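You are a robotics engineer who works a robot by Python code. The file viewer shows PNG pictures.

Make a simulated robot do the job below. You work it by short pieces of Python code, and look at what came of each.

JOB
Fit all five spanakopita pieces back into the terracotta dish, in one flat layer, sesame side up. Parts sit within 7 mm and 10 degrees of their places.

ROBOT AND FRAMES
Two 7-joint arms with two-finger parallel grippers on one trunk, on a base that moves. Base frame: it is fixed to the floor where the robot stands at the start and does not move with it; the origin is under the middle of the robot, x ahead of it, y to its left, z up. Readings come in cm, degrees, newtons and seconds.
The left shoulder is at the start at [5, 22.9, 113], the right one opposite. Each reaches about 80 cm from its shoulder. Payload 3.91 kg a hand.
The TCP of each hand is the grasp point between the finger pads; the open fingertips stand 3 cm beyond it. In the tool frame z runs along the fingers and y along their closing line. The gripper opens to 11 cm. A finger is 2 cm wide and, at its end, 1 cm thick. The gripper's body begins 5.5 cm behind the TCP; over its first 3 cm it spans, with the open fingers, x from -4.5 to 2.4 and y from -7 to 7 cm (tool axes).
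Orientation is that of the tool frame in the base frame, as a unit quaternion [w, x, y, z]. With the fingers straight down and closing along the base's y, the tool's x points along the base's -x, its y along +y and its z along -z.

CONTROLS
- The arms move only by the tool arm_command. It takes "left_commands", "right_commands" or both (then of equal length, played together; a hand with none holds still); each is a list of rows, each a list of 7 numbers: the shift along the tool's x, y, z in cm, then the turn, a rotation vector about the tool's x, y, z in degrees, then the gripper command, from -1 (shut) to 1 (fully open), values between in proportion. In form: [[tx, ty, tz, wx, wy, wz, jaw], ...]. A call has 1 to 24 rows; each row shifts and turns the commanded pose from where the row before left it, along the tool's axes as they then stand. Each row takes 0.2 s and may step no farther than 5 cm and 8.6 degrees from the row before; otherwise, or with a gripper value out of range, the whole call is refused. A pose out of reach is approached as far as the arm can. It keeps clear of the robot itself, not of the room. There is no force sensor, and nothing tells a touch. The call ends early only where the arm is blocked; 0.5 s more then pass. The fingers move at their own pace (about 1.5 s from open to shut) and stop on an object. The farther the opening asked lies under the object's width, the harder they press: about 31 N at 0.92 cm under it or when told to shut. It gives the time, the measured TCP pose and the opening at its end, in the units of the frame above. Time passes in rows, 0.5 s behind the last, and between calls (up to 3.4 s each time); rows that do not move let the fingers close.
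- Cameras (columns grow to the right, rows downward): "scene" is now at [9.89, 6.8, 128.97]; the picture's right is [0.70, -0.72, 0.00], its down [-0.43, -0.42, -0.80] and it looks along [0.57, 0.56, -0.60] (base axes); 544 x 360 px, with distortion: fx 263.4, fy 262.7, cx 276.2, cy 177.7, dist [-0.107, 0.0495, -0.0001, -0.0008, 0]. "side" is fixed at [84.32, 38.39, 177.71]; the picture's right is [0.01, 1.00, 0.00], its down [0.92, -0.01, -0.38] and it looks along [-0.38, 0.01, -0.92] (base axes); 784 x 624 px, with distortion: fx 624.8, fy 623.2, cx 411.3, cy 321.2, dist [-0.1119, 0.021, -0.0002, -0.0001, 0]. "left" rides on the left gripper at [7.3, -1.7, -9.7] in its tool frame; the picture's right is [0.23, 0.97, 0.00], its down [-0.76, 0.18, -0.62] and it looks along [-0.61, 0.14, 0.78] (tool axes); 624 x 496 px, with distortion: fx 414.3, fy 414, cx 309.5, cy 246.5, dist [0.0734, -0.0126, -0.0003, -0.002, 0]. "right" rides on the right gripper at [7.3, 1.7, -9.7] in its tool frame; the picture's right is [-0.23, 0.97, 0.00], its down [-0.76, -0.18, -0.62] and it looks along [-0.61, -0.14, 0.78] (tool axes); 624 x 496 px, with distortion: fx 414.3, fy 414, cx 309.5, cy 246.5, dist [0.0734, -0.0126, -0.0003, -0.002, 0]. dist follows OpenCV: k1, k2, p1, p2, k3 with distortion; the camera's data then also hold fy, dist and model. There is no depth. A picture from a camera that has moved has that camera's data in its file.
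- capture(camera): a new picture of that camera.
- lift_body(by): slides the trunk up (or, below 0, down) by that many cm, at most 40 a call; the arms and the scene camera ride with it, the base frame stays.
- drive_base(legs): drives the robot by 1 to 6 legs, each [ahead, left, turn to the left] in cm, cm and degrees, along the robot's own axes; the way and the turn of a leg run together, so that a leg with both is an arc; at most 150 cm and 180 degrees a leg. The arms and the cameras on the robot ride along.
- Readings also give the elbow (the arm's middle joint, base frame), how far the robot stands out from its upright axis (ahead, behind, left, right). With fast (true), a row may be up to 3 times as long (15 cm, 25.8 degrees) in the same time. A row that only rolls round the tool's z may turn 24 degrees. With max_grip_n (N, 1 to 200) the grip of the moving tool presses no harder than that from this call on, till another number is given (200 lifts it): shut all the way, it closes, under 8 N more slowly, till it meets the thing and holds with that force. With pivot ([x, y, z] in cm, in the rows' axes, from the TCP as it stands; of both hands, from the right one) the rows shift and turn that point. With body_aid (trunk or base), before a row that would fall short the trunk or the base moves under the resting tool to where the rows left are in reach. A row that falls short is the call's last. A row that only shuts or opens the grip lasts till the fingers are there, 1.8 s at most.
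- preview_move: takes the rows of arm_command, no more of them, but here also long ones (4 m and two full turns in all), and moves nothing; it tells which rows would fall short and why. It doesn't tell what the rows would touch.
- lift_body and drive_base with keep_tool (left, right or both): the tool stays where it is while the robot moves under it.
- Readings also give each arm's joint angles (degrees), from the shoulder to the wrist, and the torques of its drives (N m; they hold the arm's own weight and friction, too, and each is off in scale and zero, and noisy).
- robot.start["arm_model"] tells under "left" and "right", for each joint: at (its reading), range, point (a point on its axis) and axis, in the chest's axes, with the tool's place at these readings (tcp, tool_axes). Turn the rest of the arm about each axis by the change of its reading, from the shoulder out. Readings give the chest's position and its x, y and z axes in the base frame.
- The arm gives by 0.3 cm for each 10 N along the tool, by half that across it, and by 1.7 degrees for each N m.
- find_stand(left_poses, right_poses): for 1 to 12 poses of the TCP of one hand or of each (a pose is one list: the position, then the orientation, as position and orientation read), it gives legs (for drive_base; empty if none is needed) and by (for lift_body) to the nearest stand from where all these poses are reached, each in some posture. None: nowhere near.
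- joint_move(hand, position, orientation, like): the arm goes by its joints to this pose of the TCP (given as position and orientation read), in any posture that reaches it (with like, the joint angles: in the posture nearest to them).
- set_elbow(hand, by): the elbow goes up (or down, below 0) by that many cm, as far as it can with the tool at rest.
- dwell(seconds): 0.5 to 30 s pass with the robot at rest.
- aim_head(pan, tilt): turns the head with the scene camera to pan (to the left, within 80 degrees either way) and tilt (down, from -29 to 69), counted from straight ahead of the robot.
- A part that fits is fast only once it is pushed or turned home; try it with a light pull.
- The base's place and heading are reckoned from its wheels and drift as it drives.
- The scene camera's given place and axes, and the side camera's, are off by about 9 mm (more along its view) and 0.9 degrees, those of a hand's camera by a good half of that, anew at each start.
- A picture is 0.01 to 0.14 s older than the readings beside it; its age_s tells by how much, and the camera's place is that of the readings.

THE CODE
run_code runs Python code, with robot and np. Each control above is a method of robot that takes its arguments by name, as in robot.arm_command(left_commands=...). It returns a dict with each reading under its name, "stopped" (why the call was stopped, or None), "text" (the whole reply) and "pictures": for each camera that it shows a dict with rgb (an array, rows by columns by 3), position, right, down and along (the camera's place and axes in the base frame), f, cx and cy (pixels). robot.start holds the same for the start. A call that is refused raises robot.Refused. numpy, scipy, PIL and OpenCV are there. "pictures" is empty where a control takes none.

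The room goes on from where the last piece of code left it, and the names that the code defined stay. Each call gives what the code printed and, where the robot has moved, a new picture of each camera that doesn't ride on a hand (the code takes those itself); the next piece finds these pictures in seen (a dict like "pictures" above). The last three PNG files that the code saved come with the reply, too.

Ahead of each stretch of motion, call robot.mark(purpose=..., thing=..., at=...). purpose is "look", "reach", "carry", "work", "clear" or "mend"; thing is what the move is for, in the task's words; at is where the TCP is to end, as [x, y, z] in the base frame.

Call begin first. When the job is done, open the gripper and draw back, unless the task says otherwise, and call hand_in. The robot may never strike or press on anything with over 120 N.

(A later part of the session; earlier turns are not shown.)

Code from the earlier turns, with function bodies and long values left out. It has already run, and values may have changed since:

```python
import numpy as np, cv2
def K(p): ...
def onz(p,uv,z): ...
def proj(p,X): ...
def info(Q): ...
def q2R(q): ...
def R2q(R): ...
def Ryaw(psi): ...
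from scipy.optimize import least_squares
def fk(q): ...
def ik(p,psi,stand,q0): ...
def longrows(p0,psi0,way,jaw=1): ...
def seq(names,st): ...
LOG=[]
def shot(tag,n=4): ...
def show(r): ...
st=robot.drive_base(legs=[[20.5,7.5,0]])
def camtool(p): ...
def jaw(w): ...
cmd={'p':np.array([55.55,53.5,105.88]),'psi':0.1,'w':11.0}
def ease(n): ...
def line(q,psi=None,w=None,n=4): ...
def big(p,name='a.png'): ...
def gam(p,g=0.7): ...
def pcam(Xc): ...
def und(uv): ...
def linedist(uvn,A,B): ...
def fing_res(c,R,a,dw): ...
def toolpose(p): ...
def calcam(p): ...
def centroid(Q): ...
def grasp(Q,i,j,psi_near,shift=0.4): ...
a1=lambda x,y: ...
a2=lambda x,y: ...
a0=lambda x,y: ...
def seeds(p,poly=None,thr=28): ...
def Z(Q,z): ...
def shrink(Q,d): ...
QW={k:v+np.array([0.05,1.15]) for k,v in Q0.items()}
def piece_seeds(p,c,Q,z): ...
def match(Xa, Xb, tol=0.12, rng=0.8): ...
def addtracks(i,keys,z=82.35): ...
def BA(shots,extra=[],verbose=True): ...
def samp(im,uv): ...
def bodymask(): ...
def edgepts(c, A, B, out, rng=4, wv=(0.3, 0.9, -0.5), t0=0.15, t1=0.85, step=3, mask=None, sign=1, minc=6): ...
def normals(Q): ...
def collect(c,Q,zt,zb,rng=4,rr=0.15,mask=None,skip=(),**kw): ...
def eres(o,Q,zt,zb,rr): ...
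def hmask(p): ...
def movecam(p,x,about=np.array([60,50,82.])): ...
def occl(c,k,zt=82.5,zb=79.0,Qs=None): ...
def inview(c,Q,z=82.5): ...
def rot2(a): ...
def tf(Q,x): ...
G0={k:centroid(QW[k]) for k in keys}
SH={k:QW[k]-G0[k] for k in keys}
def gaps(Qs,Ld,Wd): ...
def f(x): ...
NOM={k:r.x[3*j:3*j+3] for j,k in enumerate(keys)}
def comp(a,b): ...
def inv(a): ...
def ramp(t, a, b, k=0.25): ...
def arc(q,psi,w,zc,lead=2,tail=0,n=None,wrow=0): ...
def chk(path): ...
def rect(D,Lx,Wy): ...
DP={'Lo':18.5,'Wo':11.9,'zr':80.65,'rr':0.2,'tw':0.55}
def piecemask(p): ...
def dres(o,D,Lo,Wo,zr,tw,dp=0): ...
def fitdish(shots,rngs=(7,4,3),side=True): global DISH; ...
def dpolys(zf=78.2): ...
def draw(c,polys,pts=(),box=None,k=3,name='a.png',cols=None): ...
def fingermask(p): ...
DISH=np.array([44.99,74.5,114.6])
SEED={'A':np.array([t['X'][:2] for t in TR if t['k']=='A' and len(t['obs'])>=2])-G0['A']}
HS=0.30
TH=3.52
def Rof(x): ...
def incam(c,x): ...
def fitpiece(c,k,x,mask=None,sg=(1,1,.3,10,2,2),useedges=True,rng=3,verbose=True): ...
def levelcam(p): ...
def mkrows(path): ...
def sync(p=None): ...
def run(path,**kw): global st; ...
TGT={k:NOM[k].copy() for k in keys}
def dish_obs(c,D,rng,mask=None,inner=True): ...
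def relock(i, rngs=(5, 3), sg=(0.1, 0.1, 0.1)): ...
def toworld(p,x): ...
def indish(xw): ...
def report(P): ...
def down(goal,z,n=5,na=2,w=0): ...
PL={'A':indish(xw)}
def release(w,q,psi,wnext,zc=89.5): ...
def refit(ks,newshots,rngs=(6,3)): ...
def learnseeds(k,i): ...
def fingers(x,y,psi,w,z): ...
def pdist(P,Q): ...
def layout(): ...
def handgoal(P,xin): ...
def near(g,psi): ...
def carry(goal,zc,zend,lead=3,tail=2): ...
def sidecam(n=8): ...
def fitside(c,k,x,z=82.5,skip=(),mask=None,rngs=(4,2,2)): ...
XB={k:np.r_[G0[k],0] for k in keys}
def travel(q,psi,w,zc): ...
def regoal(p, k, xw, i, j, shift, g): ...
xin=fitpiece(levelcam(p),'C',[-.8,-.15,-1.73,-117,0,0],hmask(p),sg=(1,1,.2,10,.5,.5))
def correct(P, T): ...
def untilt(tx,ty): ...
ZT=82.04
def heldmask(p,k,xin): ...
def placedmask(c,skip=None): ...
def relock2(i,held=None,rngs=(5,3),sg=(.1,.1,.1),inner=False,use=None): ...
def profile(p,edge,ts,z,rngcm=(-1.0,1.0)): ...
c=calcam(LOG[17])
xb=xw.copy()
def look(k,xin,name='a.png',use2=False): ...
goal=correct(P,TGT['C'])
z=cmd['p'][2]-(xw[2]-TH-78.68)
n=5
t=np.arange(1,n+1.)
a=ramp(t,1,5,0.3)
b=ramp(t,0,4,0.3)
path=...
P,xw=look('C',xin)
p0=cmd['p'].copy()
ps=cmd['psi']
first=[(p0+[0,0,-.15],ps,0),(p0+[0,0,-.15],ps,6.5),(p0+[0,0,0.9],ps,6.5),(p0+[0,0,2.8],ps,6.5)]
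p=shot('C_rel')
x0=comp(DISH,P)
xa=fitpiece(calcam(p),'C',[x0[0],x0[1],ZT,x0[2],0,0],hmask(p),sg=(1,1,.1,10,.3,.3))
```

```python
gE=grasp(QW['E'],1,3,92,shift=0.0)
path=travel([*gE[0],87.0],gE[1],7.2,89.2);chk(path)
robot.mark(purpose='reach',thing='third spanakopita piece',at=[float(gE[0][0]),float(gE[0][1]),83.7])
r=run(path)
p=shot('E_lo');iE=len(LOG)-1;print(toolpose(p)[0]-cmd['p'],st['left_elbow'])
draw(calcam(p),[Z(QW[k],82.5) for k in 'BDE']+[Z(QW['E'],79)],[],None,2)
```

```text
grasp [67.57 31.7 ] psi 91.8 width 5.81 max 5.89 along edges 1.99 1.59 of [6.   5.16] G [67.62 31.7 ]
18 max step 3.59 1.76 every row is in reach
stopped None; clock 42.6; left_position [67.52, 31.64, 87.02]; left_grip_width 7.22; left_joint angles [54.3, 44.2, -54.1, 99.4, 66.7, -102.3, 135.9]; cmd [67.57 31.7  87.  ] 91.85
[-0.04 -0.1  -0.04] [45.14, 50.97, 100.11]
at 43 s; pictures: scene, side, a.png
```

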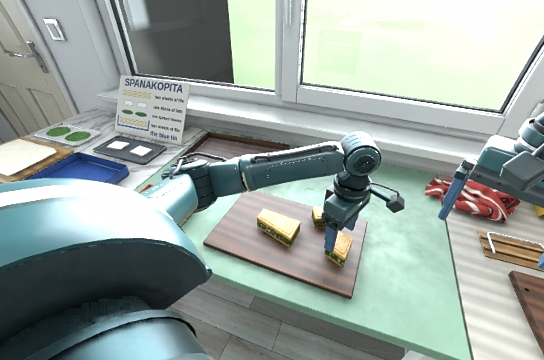

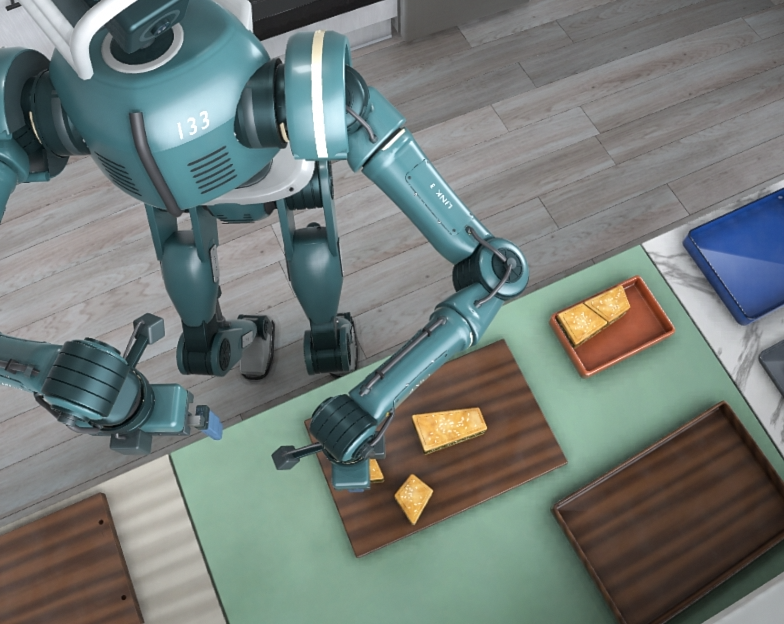

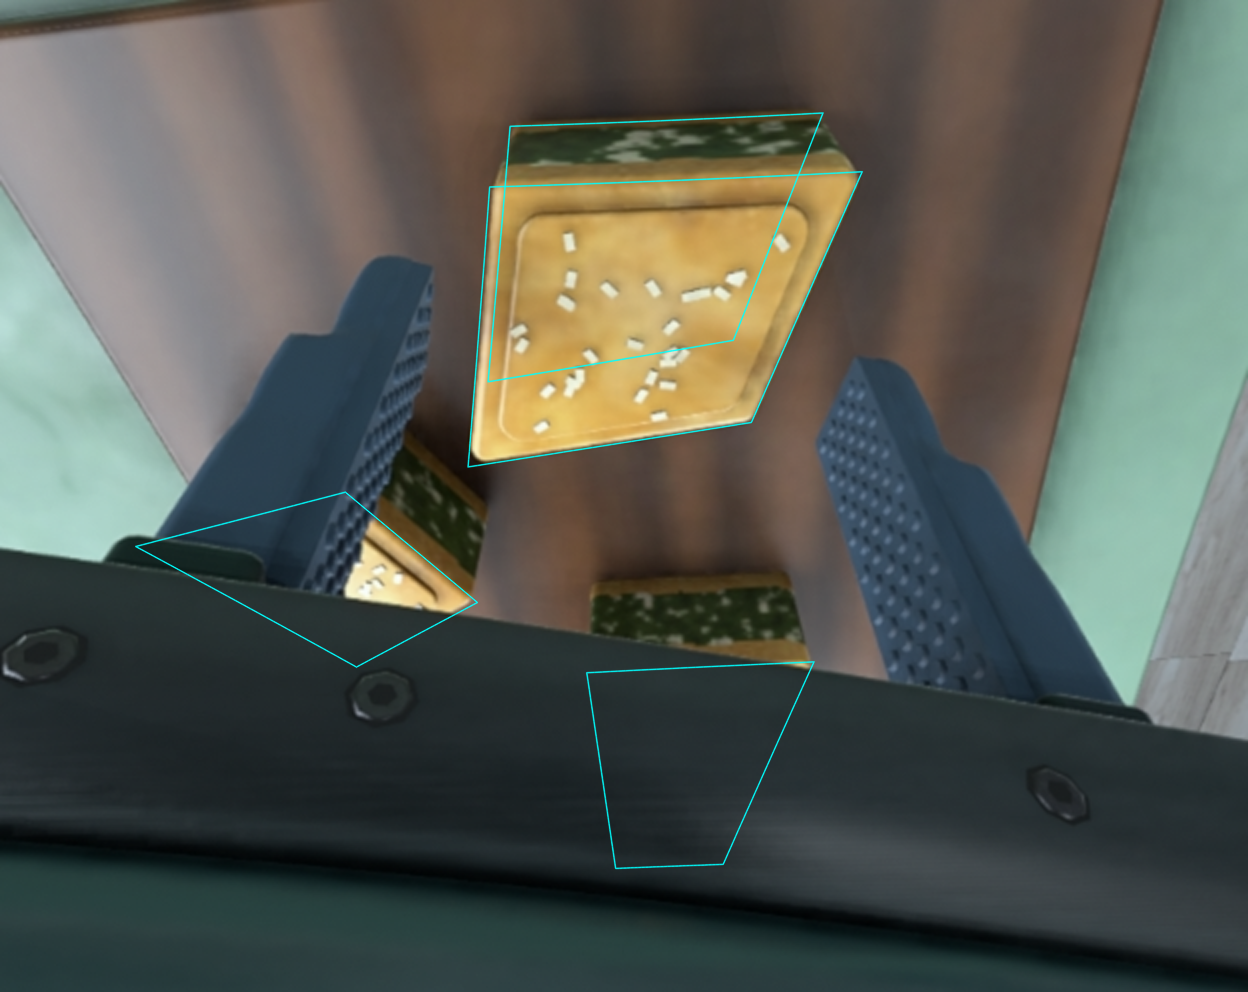

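```python
O=refit('E',[iE]);learnseeds('E',iE);layout()
p=LOG[iE]
goal,z,wm=regoal(p,'E',np.array([*G0['E'],82.5,0,0,0]),1,3,0.0,1.7)
path=down(goal,z,n=4,na=2,w=6.7)
hin=comp(inv(np.r_[G0['E'],0]),goal);hg=near(comp(comp(DISH,NOM['E']),hin),190);print(hg)
way=[(path[-1][0],goal[2]),(path[-1][0]+[0,0,6],goal[2])]+[(np.r_[goal[:2]+(hg[:2]-goal[:2])*t,90],goal[2]+(hg[2]-goal[2])*t) for t in np.linspace(.1,1,10)]+[(np.r_[hg[:2],83.3],hg[2]+2)]
tx=robot.preview_move(left_commands=longrows(cmd['p'],cmd['psi'],way))['text'];print(tx)
if 'every row' in tx:
    path.append((path[-1][0],path[-1][1],0))
    r=run(path,max_grip_n=14)
    p=shot('E_grip');print(toolpose(p)[0]-cmd['p'])
    inh=inv(hin)
    xin=fitpiece(levelcam(p),'E',[inh[0],inh[1],-1.3,inh[2],0,0],hmask(p),sg=(1,1,.2,10,.5,.5));print(inh)
    if 5.6<st['left_grip_width']<6.0:
        robot.mark(purpose='carry',thing='third spanakopita piece',at=[float(hg[0]),float(hg[1]),83.4])
        r=run(line(cmd['p']+[0,0,1.2],n=3))
        p=shot('E_lift');print(toolpose(p)[0]-cmd['p'])
        xin2=fitpiece(levelcam(p),'E',xin,hmask(p),sg=(1,1,.3,10,3,3))
    big(p)
```

```text
pose corr [[ 0.03  0.09 -0.09]]
E [6.2  6.04 6.05 5.24] [ 72.74 102.77  68.79 115.7 ] [  16.57   93.8  -154.99  -90.69] 32.51679992202526
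[('E0', None, 14, -0.027), ('E2', None, 13, -0.019), ('E3', None, 12, 0.013), ('E1', 1, 12, 0.011), ('E2', 1, 18, -0.024), ('E3', 1, 13, 0.014), ('E2', 2, 6, 0.005), ('E0', 20, 36, 0.018), ('E1', 20, 32, -0.003), ('E2', 20, 33, 0.005), ('E3', 20, 32, -0.003)]
E seeds 26
[16.82 10.28  0.17] 0.028773305968339713
grasp [67.58 31.7 ] psi 91.6 width 5.77 max 5.85 along edges 2.01 1.62 of [6.04 5.24] G [67.62 31.7 ]
delta [ 0.01  0.01 -3.07] -0.03 tilt [-0.17 -0.04]
[ 47.22  75.46 189.88]
every row is in reach
stopped None; clock 44.6; left_position [67.44, 31.77, 83.88]; left_grip_width 5.78; left_joint angles [51.4, 44.0, -55.2, 97.9, 64.2, -98.8, 134.7]; cmd [67.59 31.7  83.93] 91.82
[-0.08 -0.01 -0.08]
E [ -0.07  -0.04  -1.34 -91.98  -0.07  -0.66] seeds 22 rms 0.57 [(0, np.False_, 42, 0.005), (1, np.True_, 14, -0.003), (2, np.True_, 38, 0.012), (3, np.True_, 13, 0.002)]
[ -0.01  -0.03 -91.82]
stopped None; clock 46.1; left_position [67.44, 31.65, 85.28]; left_grip_width 5.78; left_joint angles [52.3, 44.1, -54.6, 98.7, 65.1, -100.4, 135.3]; cmd [67.59 31.7  85.13] 91.82
[-0.15 -0.06  0.01]
E [ -0.07  -0.03  -1.33 -92.01  -0.17  -1.1 ] seeds 21 rms 0.77 [(0, np.False_, 42, 0.001), (1, np.True_, 11, 0.0), (2, np.True_, 38, 0.011), (3, np.True_, 15, 0.004)]
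at 46 s; pictures: scene, side, a.png
```

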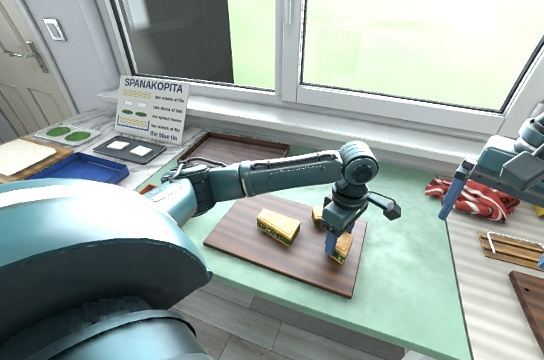

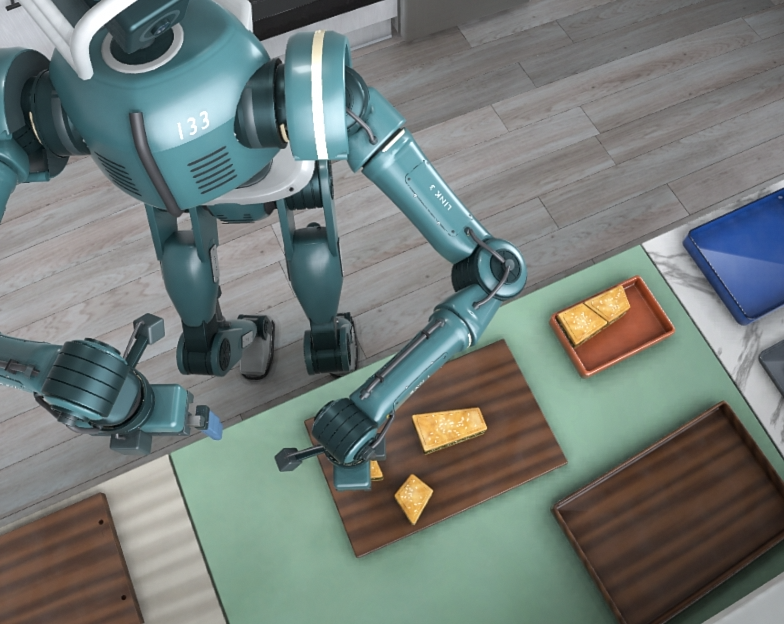

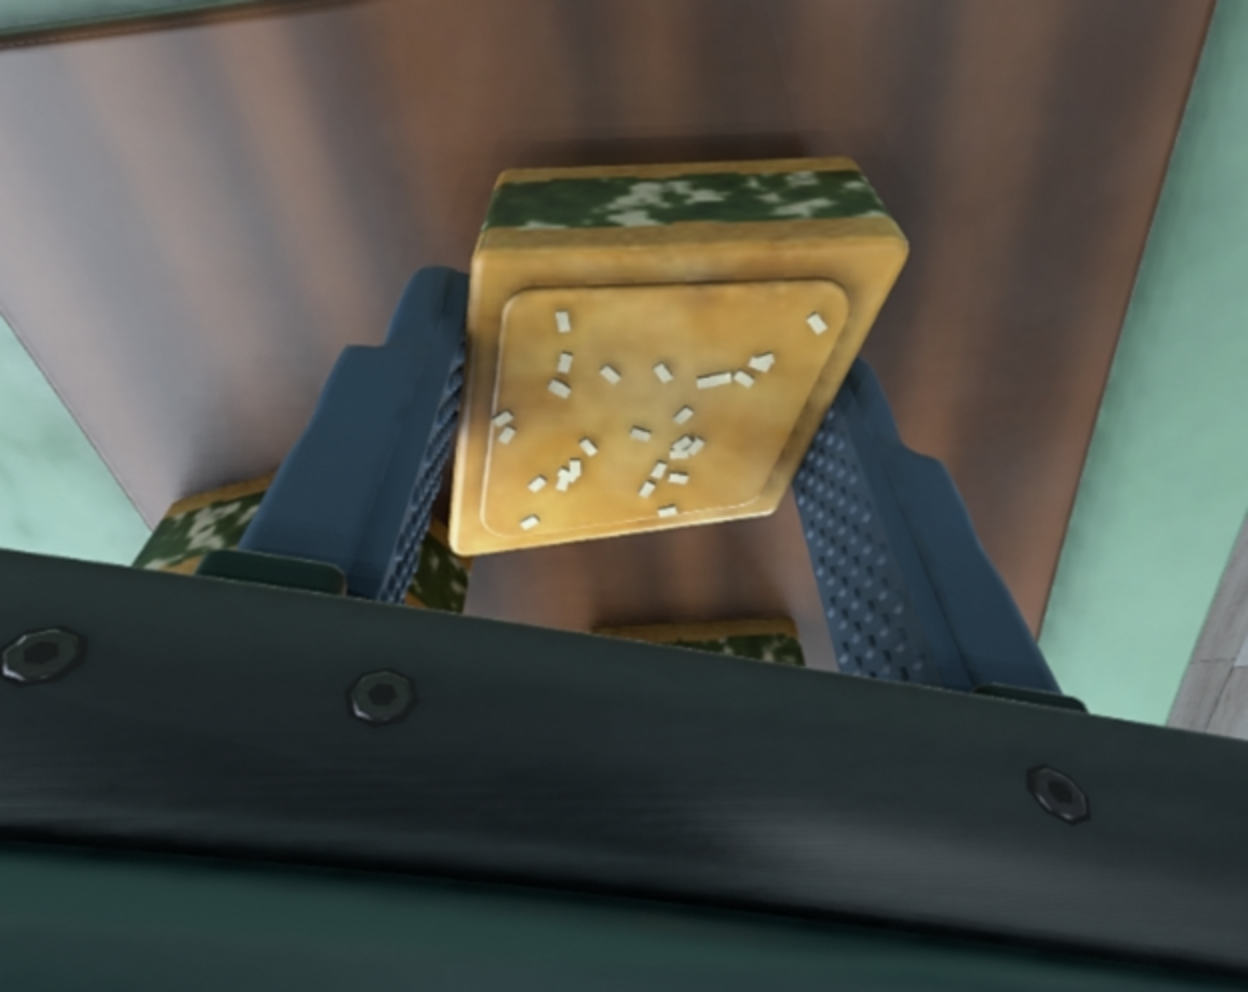

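```python
xin=fitpiece(levelcam(LOG[iE+1]),'E',np.r_[xin[:4],0,0],hmask(LOG[iE+1]),sg=(1,1,.2,10,.12,.12))
ENT=NOM['E']+[0.5,-0.02,0];report({**PL,'E':ENT})
goal=near(handgoal(ENT,xin),190);print(goal)
path=carry(goal,90.3,87.8,lead=3);chk(path)
for x in path[:7]: print(x[0],round(x[1],1))
r=run(path)
p=shot('E_c1');P,xw=look('E',xin)
```

```text
E [ -0.07  -0.04  -1.33 -91.87  -0.04  -0.27] seeds 22 rms 0.59 [(0, np.False_, 42, 0.007), (1, np.True_, 14, -0.0), (2, np.True_, 38, 0.009), (3, np.True_, 13, -0.002)]
A off nominal [-0.09  0.02 -0.22]
C off nominal [-0.05  0.04 -0.09]
E off nominal [ 0.5  -0.02  0.  ]
{'E0w': [0.29, 0.3], 'C0w': [0.22, 0.23], 'C3w': [0.28, 0.25], 'A3w': [0.33, 0.27], 'E2A1': [0.29, 0.33], 'A0C2': [0.14, 0.15]}
[ 46.97  75.91 189.93]
23 max step 3.57 5.87 every row is in reach
[67.59 31.7  85.62] 91.8
[67.59 31.7  86.97] 91.8
[67.45 32.01 88.45] 93.1
[67.02 32.92 89.81] 97.0
[66.31 34.44 90.3 ] 102.7
[65.32 36.56 90.3 ] 108.6
[64.05 39.3  90.3 ] 114.5
stopped None; clock 51.2; left_position [46.97, 75.84, 87.59]; left_grip_width 5.78; left_joint angles [30.9, 103.2, -60.3, 75.7, 109.4, -66.1, 161.3]; cmd [46.97 75.91 87.8 ] 189.93
relock [-0.02  0.06 -0.02] [(0, False, 41, -0.0, 0.01), (2, False, 29, 0.001, 0.005)] seeds 0 
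E [ -0.06  -0.03  -1.37 -91.97  -0.03  -0.28] seeds 22 rms 0.16 []
in-hand change [ 0.01  0.01 -0.04 -0.11  0.   -0.02]
top 86.3 bottom 82.78 tool tilt [-0.15  0.13] tcp err [ 0.03  0.06 -0.17]
A off nominal [-0.09  0.02 -0.22]
C off nominal [-0.05  0.04 -0.09]
E off nominal [ 0.58 -0.07 -0.09]
{'E0w': [0.25, 0.25], 'C0w': [0.22, 0.23], 'C3w': [0.28, 0.25], 'A3w': [0.33, 0.27], 'E2A1': [0.35, 0.39], 'A0C2': [0.14, 0.15]}
at 51 s; pictures: scene, side, a.png
```

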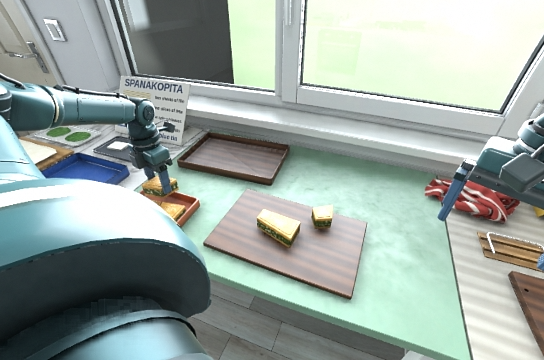

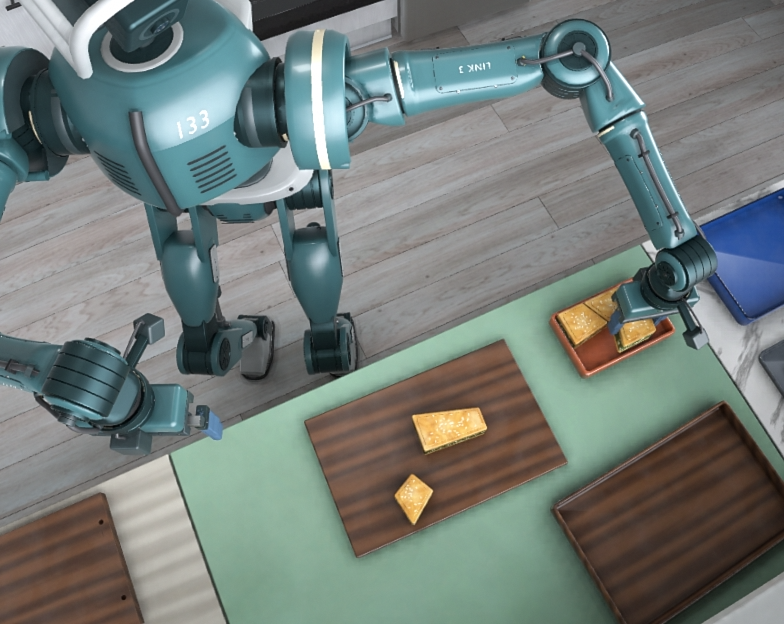

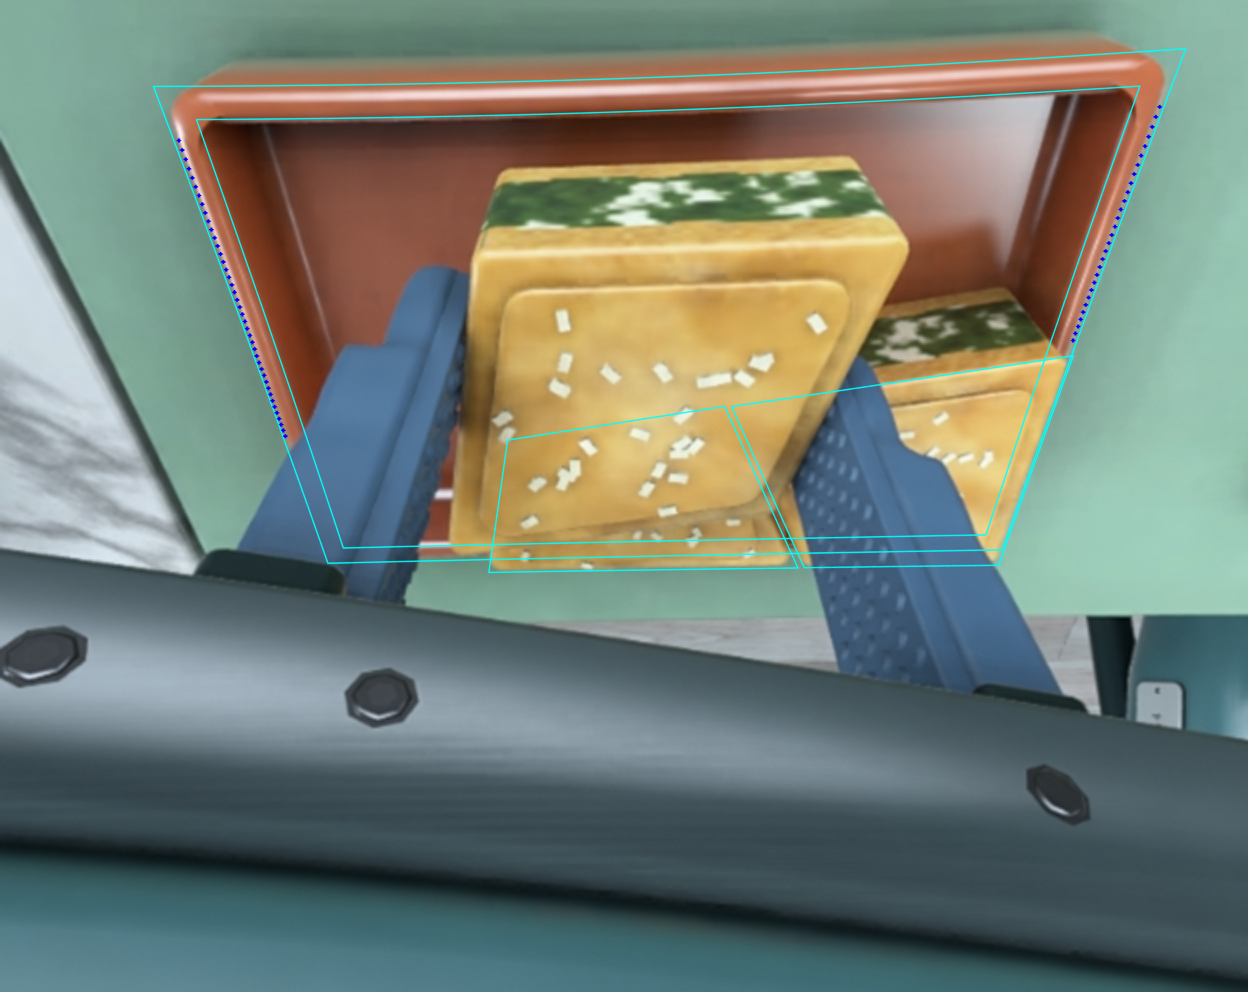

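```python
def inner_edge(p,edge,ts):
    ds,pr=profile(p,edge,ts,DP['zr']-.17,(-.4,.5));print(np.c_[ds].T.round(2)[0]);print(pr.T.round(0).astype(int)[:2])
p=LOG[-1]
inner_edge(p,3,np.linspace(.2,.4,10));inner_edge(p,3,np.linspace(.6,.8,10))
c=calcam(p);hm=hmask(p)|heldmask(p,'E',xin)
for k in 'AC':
    Q=tf(SH[k],comp(DISH,PL[k]))
    for o in collect(c,Q,ZT,ZT-TH,rng=4,mask=hm,t0=.05,t1=.95): e=eres(o,Q,ZT,ZT-TH,.15);print(k,o['i'],o['top'],len(e),e.mean().round(3),e.std().round(3))
```

```text
[-0.4  -0.36 -0.32 -0.28 -0.24 -0.2  -0.16 -0.12 -0.08 -0.04 -0.    0.04  0.08  0.12  0.16  0.2   0.24  0.28  0.32  0.36  0.4   0.44  0.48]
[[126 124 123 123 122 123 125 135 140 130 140 154 176 205 185 177 199 227 234 228 207 190 186]
 [ 99  98  98  99 100 100 100 103  97  77  81  93 118 149 123 112 142 183 197 185 149 120 113]]
[-0.4  -0.36 -0.32 -0.28 -0.24 -0.2  -0.16 -0.12 -0.08 -0.04 -0.    0.04  0.08  0.12  0.16  0.2   0.24  0.28  0.32  0.36  0.4   0.44  0.48]
[[ 73  69  67  65  63  61  60  85 124 122 127 143 154 162 167 171 197 231 242 240 217 190 182]
 [ 43  42  40  40  39  38  35  53  84  73  70  80  87  92  96 104 144 197 218 212 172 126 110]]
A 3 True 37 -0.011 0.032
C 0 True 32 -0.029 0.015
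C 1 False 14 -0.014 0.004
C 2 True 4 0.005 0.011
at 51 s; pictures: none, as the robot has not moved
```

```python
LI,WI=17.25,10.69
def report(P):
    Qs={k:tf(SH[k],v) for k,v in P.items()}
    for k,v in P.items():
        d=v-NOM[k];d[2]=(d[2]+180)%360-180;print(k,'off nominal',d,end='; ')
    print({n:v.round(2).tolist() for n,v in gaps(Qs,LI,WI).items()})
ENT=NOM['E']+[0.55,0.04,0];report({**PL,'E':ENT})
goal=correct(P,ENT)
r=run(down(goal,cmd['p'][2]-(xw[2]-TH-81.0),n=3,na=2))
p=shot('E_c2');P,xw=look('E',xin)
inner_edge(p,3,np.linspace(.35,.65,10))
```

```text
A off nominal [-0.09  0.02 -0.22]; C off nominal [-0.05  0.04 -0.09]; E off nominal [0.55 0.04 0.  ]; {'E0w': [0.24, 0.25], 'C0w': [0.16, 0.18], 'C3w': [0.16, 0.14], 'A3w': [0.22, 0.16], 'E2A1': [0.24, 0.27], 'A0C2': [0.14, 0.15]}
stopped None; clock 52.1; left_position [46.86, 75.87, 86.01]; left_grip_width 5.78; left_joint angles [30.3, 101.8, -61.7, 75.0, 109.5, -63.9, 161.1]; cmd [46.88 75.84 86.02] 190.02
relock [0.01 0.02 0.08] [(0, False, 41, -0.005, 0.007), (2, False, 29, 0.006, 0.003)] seeds 8 (array([0.3 , 0.11]), array([0.41, 0.24]))
E [ -0.06  -0.03  -1.37 -91.96  -0.04  -0.24] seeds 21 rms 0.3 []
in-hand change [ 0.01  0.01 -0.04 -0.1  -0.01  0.03]
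top 84.65 bottom 81.13 tool tilt [-0.17  0.04] tcp err [ 0.07  0.08 -0.04]
A off nominal [-0.09  0.02 -0.22]; C off nominal [-0.05  0.04 -0.09]; E off nominal [ 0.54 -0.01 -0.06]; {'E0w': [0.2, 0.2], 'C0w': [0.16, 0.18], 'C3w': [0.16, 0.14], 'A3w': [0.22, 0.16], 'E2A1': [0.28, 0.32], 'A0C2': [0.14, 0.15]}
[-0.4  -0.36 -0.32 -0.28 -0.24 -0.2  -0.16 -0.12 -0.08 -0.04 -0.    0.04  0.08  0.12  0.16  0.2   0.24  0.28  0.32  0.36  0.4   0.44  0.48]
[[ 66  63  60  58  57  56  59  84 103  94 103 119 134 154 156 162 195 225 229 220 198 182 177]
 [ 34  33  31  31  30  29  28  44  56  44  51  64  76  94  92 101 147 192 200 181 143 114 105]]
at 52 s; pictures: scene, side, a.png
```

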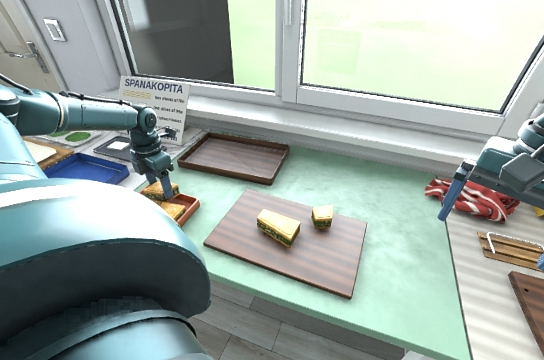

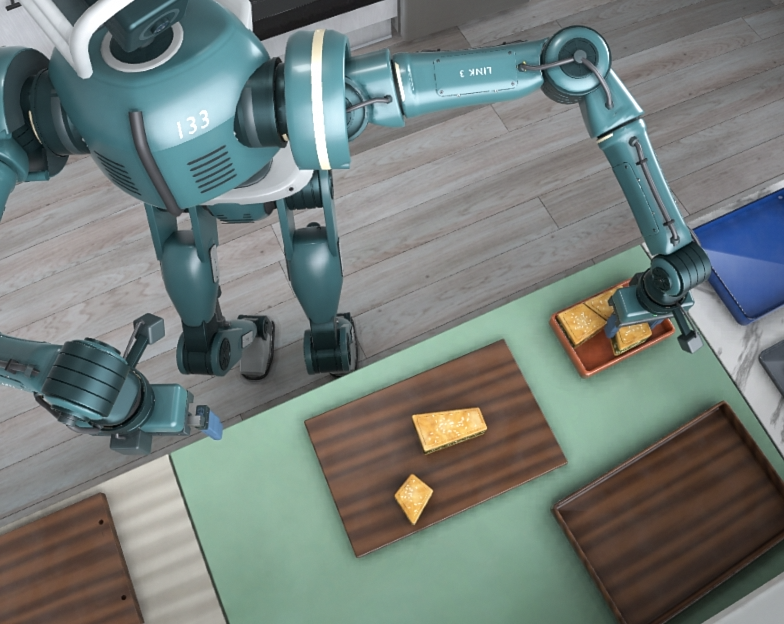

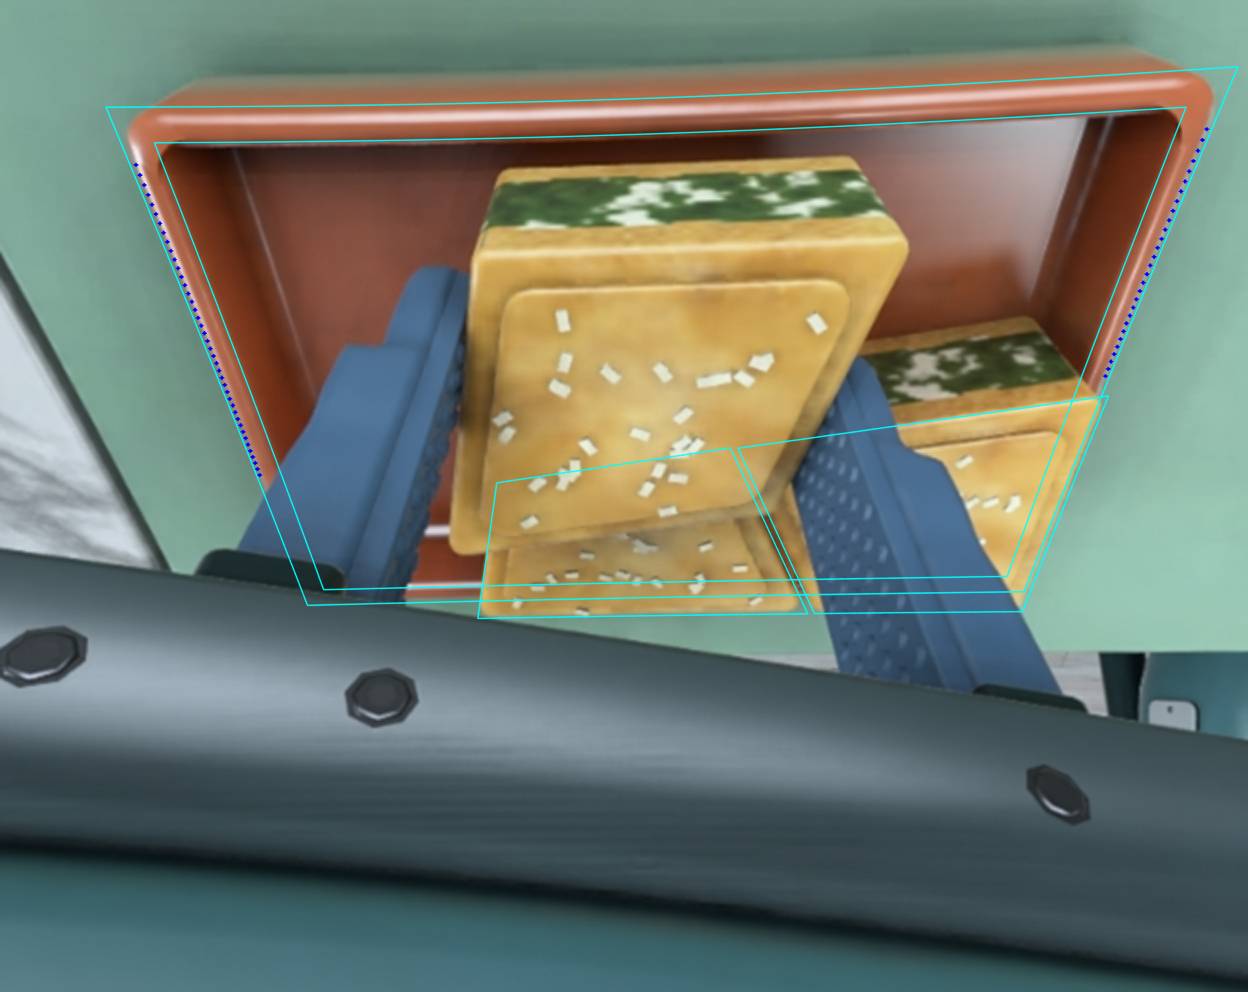

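```python
TGT['E']=NOM['E']+[0.0,-0.01,0]
goal=correct(P,TGT['E']);z=cmd['p'][2]-(xw[2]-TH-78.7)
n=5;t=np.arange(1,n+1.);a=ramp(t,1,5,0.3);b=ramp(t,0,4,0.3)
path=[(np.r_[cmd['p'][:2]+(goal[:2]-cmd['p'][:2])*a[i],cmd['p'][2]+(z-cmd['p'][2])*b[i]],cmd['psi']+(goal[2]-cmd['psi'])*a[i],0) for i in range(n)]
r=run(path)
p=shot('E_set');P,xw=look('E',xin)
h=comp(inv(DISH),np.r_[p['pose'][0][:2],cmd['psi']])
print([[round(float(pdist(f[:,:2],tf(SH[k],PL[k]))),2) for k in PL] for f in fingers(*h,6.5,0)])
inner_edge(p,3,np.linspace(.15,.25,10))
```

```text
stopped None; clock 53.5; left_position [47.29, 75.48, 83.38]; left_grip_width 5.78; left_joint angles [29.3, 99.4, -63.0, 74.3, 108.7, -61.1, 161.9]; cmd [47.11 75.35 83.59] 190.08
relock [-0.13  0.03  0.09] [(0, False, 42, -0.011, 0.007), (2, False, 24, 0.01, 0.003)] seeds 5 (array([0.38, 0.02]), array([0.37, 0.14]))
E [ -0.05  -0.03  -1.37 -91.92  -0.13  -0.07] seeds 21 rms 0.28 []
in-hand change [ 0.02  0.01 -0.04 -0.06 -0.1   0.2 ]
top 82.09 bottom 78.57 tool tilt [-0.23  0.06] tcp err [ 0.15  0.19 -0.17]
A off nominal [-0.09  0.02 -0.22]; C off nominal [-0.05  0.04 -0.09]; E off nominal [ 0.07 -0.13 -0.06]; {'E0w': [0.08, 0.08], 'C0w': [0.16, 0.18], 'C3w': [0.16, 0.14], 'A3w': [0.22, 0.16], 'E2A1': [0.33, 0.37], 'A0C2': [0.14, 0.15]}
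[[1.81, 0.35], [3.26, 5.37]]
[-0.4  -0.36 -0.32 -0.28 -0.24 -0.2  -0.16 -0.12 -0.08 -0.04 -0.    0.04  0.08  0.12  0.16  0.2   0.24  0.28  0.32  0.36  0.4   0.44  0.48]
[[129 129 129 129 130 130 131 135 141 130 132 157 174 195 199 194 197 223 240 240 227 203 193]
 [111 111 112 113 114 115 116 118 115  91  80  95 108 129 128 117 124 168 203 205 179 136 118]]
at 54 s; pictures: scene, side, a.png
```

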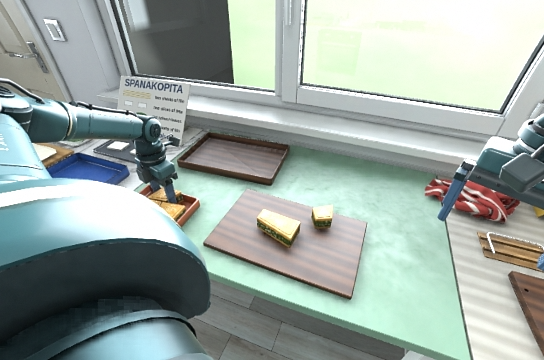

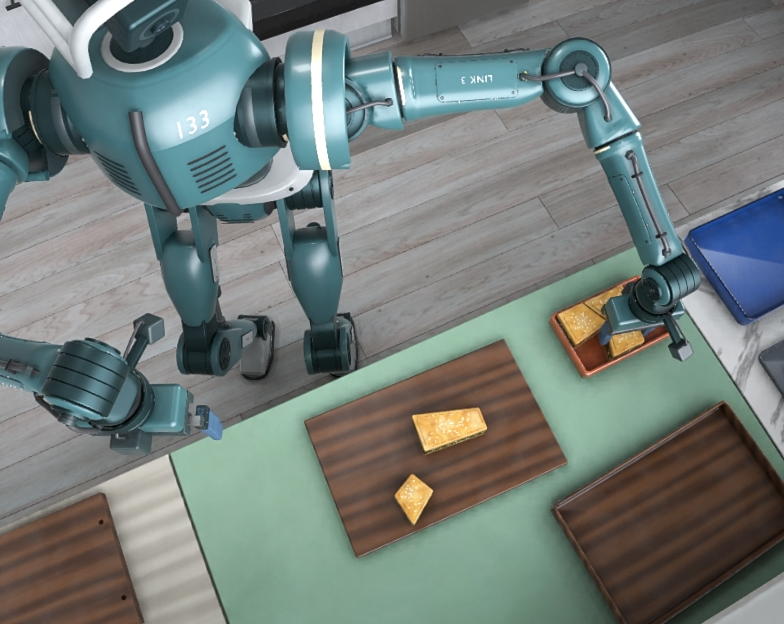

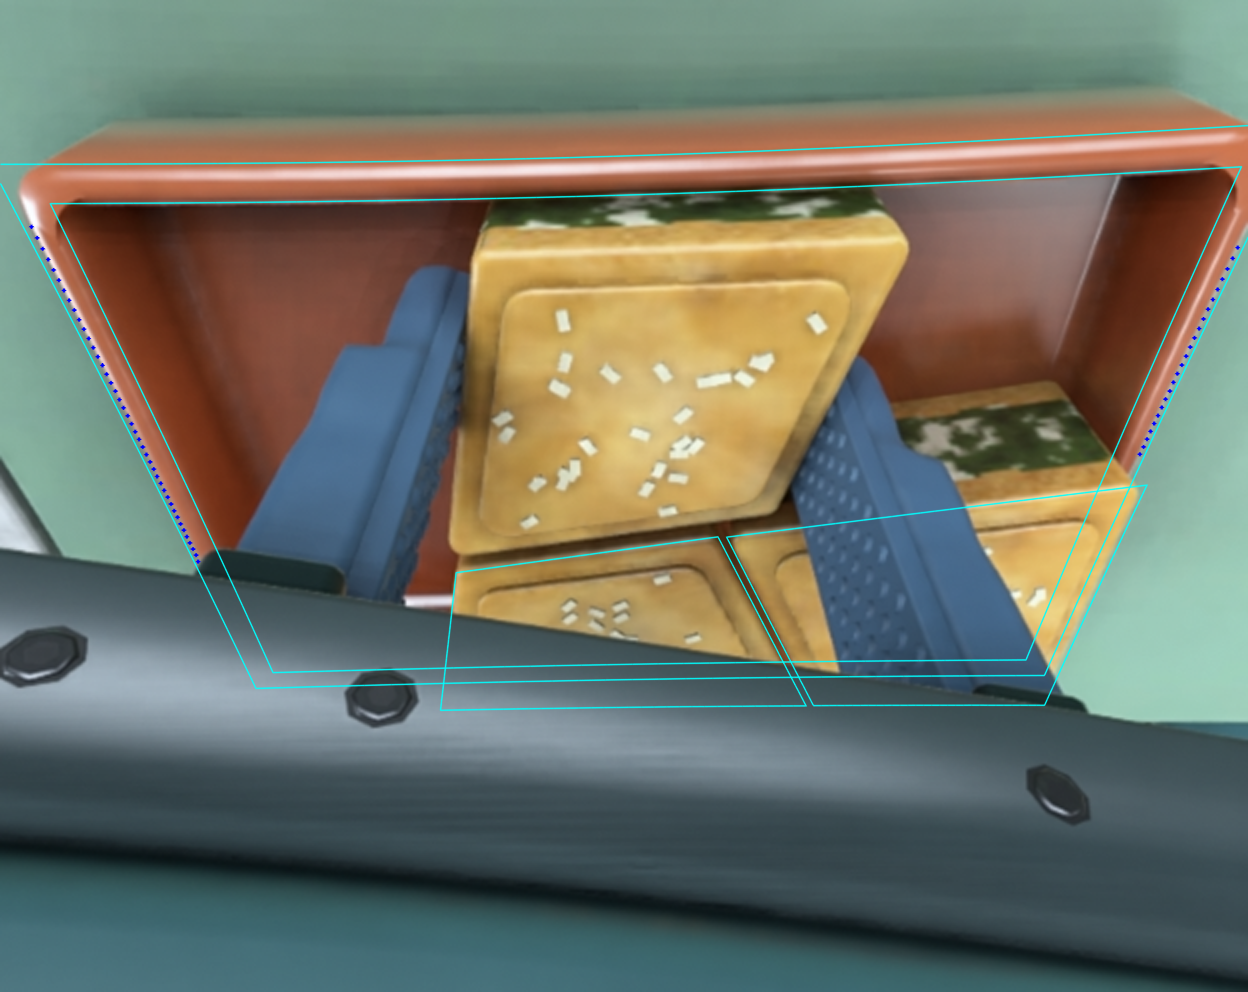

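```python
d=rot2(DISH[2])@np.array([-0.11,0.06]);p0=cmd['p']+[d[0],d[1],0];ps=cmd['psi']
robot.mark(purpose='clear',thing='third spanakopita piece',at=[float(p0[0]),float(p0[1]),float(p0[2]+3.3)])
first=[(p0,ps,0),(p0,ps,0),(p0,ps,6.45),(p0+[0,0,1.0],ps,6.45),(p0+[0,0,2.4],ps,6.45),(p0+[0,0,3.3],ps,6.45)]
r=run(first)
p=shot('E_rel');O=relock2(len(LOG)-1,use=['A','C']);x0=comp(DISH,P)
xa=fitpiece(calcam(p),'E',[x0[0],x0[1],ZT,x0[2],0,0],hmask(p),sg=(1,1,.1,10,.3,.3));PL['E']=indish(xa);report({**PL,'D':NOM['D'],'B':NOM['B']})
draw(calcam(p),dpolys(78.5)[:2]+[Z(tf(SH[j],comp(DISH,PL[j])),ZT) for j in PL],[o['uv'] for o in O],None,2)
inner_edge(p,3,np.linspace(.15,.25,10))
```

```text
stopped None; clock 55.4; left_position [47.27, 75.21, 86.72]; left_grip_width 6.47; left_joint angles [30.2, 102.8, -60.8, 77.1, 109.0, -64.3, 162.7]; cmd [47.1  75.23 86.89] 190.08
relock [-0.13 -0.04 -0.11] [(0, False, 40, -0.007, 0.008), (1, False, 6, -0.026, 0.005), (2, False, 29, 0.013, 0.004)] seeds 22 (array([ 0.41, -0.38]), array([0.34, 0.27]))
E [47.24 75.51 82.01 97.87 -0.15 -0.01] seeds 22 rms 0.16 [(1, np.True_, 33, -0.002), (2, np.True_, 33, -0.005), (3, np.True_, 32, 0.002)]
A off nominal [-0.09  0.02 -0.22]; C off nominal [-0.05  0.04 -0.09]; E off nominal [ 0.   -0.03 -0.2 ]; D off nominal [0. 0. 0.]; B off nominal [0. 0. 0.]; {'B1w': [0.22, 0.22], 'B0w': [0.19, 0.21], 'B2w': [0.19, 0.21], 'E0w': [0.18, 0.18], 'D0w': [0.18, 0.22], 'D3w': [0.21, 0.21], 'C0w': [0.16, 0.18], 'C3w': [0.16, 0.14], 'A3w': [0.22, 0.16], 'B3E1': [0.16, 0.15], 'B3A2': [0.29, 0.26], 'E2A1': [0.22, 0.27], 'E3D1': [0.18, 0.17], 'C1D2': [0.22, 0.23], 'A0C2': [0.14, 0.15]}
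[-0.4  -0.36 -0.32 -0.28 -0.24 -0.2  -0.16 -0.12 -0.08 -0.04 -0.    0.04  0.08  0.12  0.16  0.2   0.24  0.28  0.32  0.36  0.4   0.44  0.48]
[[132 131 130 130 129 130 135 133 120 126 146 163 197 202 183 190 218 232 232 219 195 187 185]
 [121 122 123 123 124 125 125 111  82  75  87 104 140 141 114 124 169 199 200 173 131 114 112]]
at 55 s; pictures: scene, side, a.png
```

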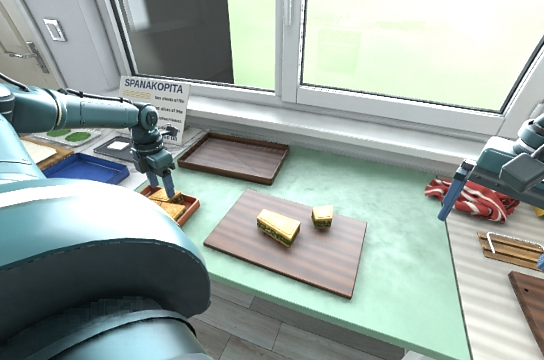

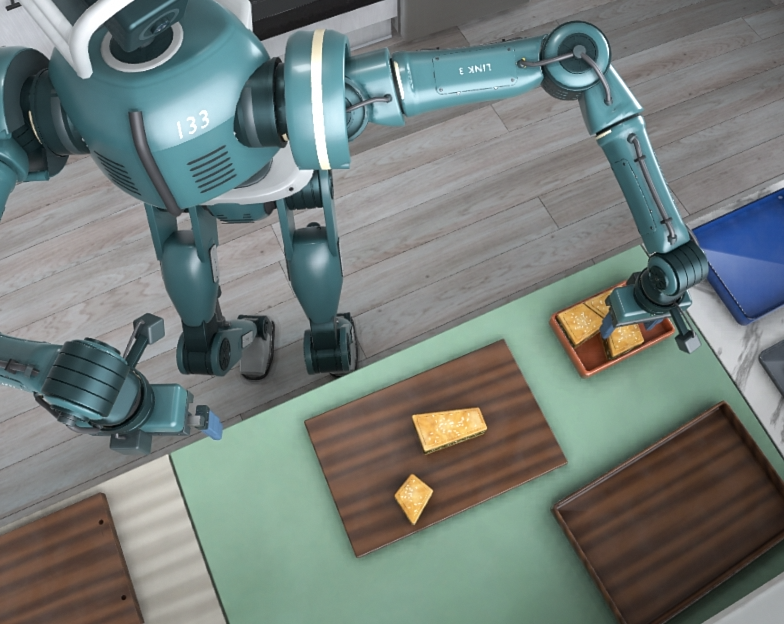

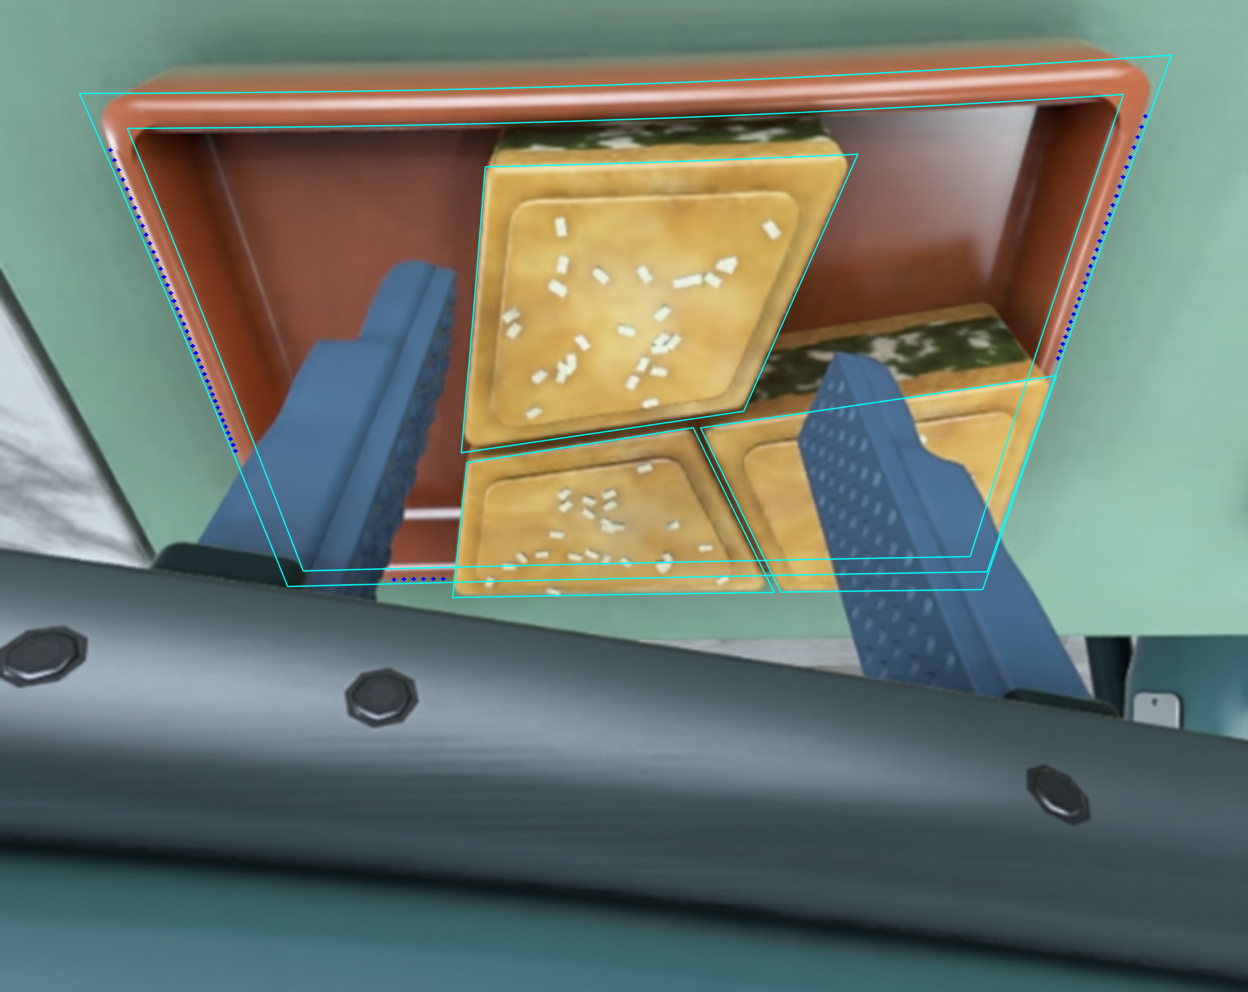

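```python
def graspB(Q,psi_near,back=0.15):
    e,n=normals(Q);d=e[0]-e[2];d/=np.linalg.norm(d);nn=np.array([-d[1],d[0]]);P=centroid(Q)+d*back
    a=((Q[0]+Q[1])/2-P)@nn;b=((Q[2]+Q[3])/2-P)@nn;P=P+nn*(a+b)/2;psi=np.degrees(np.arctan2(d[1],d[0]));psi+=180*np.round((psi_near-psi)/180)
    print('graspB',P,psi,abs(a-b));return P,psi,abs(a-b)
gB=graspB(QW['B'],19)
def travel(q,psi,w,zc,rate=8.4):
    p0=cmd['p'].copy();q=np.array(q,float);dps=psi-cmd['psi'];dist=np.linalg.norm((q-p0)[:2])
    m=int(np.ceil(max(abs(dps)/rate/0.9,dist/3.8/0.72,4)));n=m+1;assert n<=24,n;t=np.arange(1,n+1.)
    a=ramp(t,0,m,0.28);b=ramp(t,0,m,0.1);up_=np.sin(np.clip(t/3,0,1)*np.pi/2);dn=ramp(t,n-4,n,0.3)
    return [(np.r_[p0[:2]+(q-p0)[:2]*a[i],p0[2]+(zc-p0[2])*up_[i]+(q[2]-zc)*dn[i]],cmd['psi']+dps*b[i],w) for i in range(n)]
path=travel([*gB[0],86.8],gB[1],11,89.0);chk(path)
robot.mark(purpose='reach',thing='long spanakopita piece',at=[float(gB[0][0]),float(gB[0][1]),84.25])
r=run(path)
p=shot('B_lo');iB=len(LOG)-1;print(toolpose(p)[0]-cmd['p'],st['left_elbow'])
draw(calcam(p),[Z(QW[k],82.5) for k in 'BD']+[Z(QW['B'],79)],[],None,2)
```

```text
graspB [62.35 45.98] 18.753734846053348 10.282809406207601
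24 max step 1.99 8.28 every row is in reach
stopped None; clock 60.6; left_position [62.28, 45.91, 86.68]; left_grip_width 10.98; left_joint angles [44.0, 69.1, -47.6, 104.5, 75.3, -92.1, 47.7]; cmd [62.35 45.98 86.8 ] 18.75
[-0.06 -0.08 -0.15] [34.93, 58.72, 105.02]
at 61 s; pictures: scene, side, a.png
```

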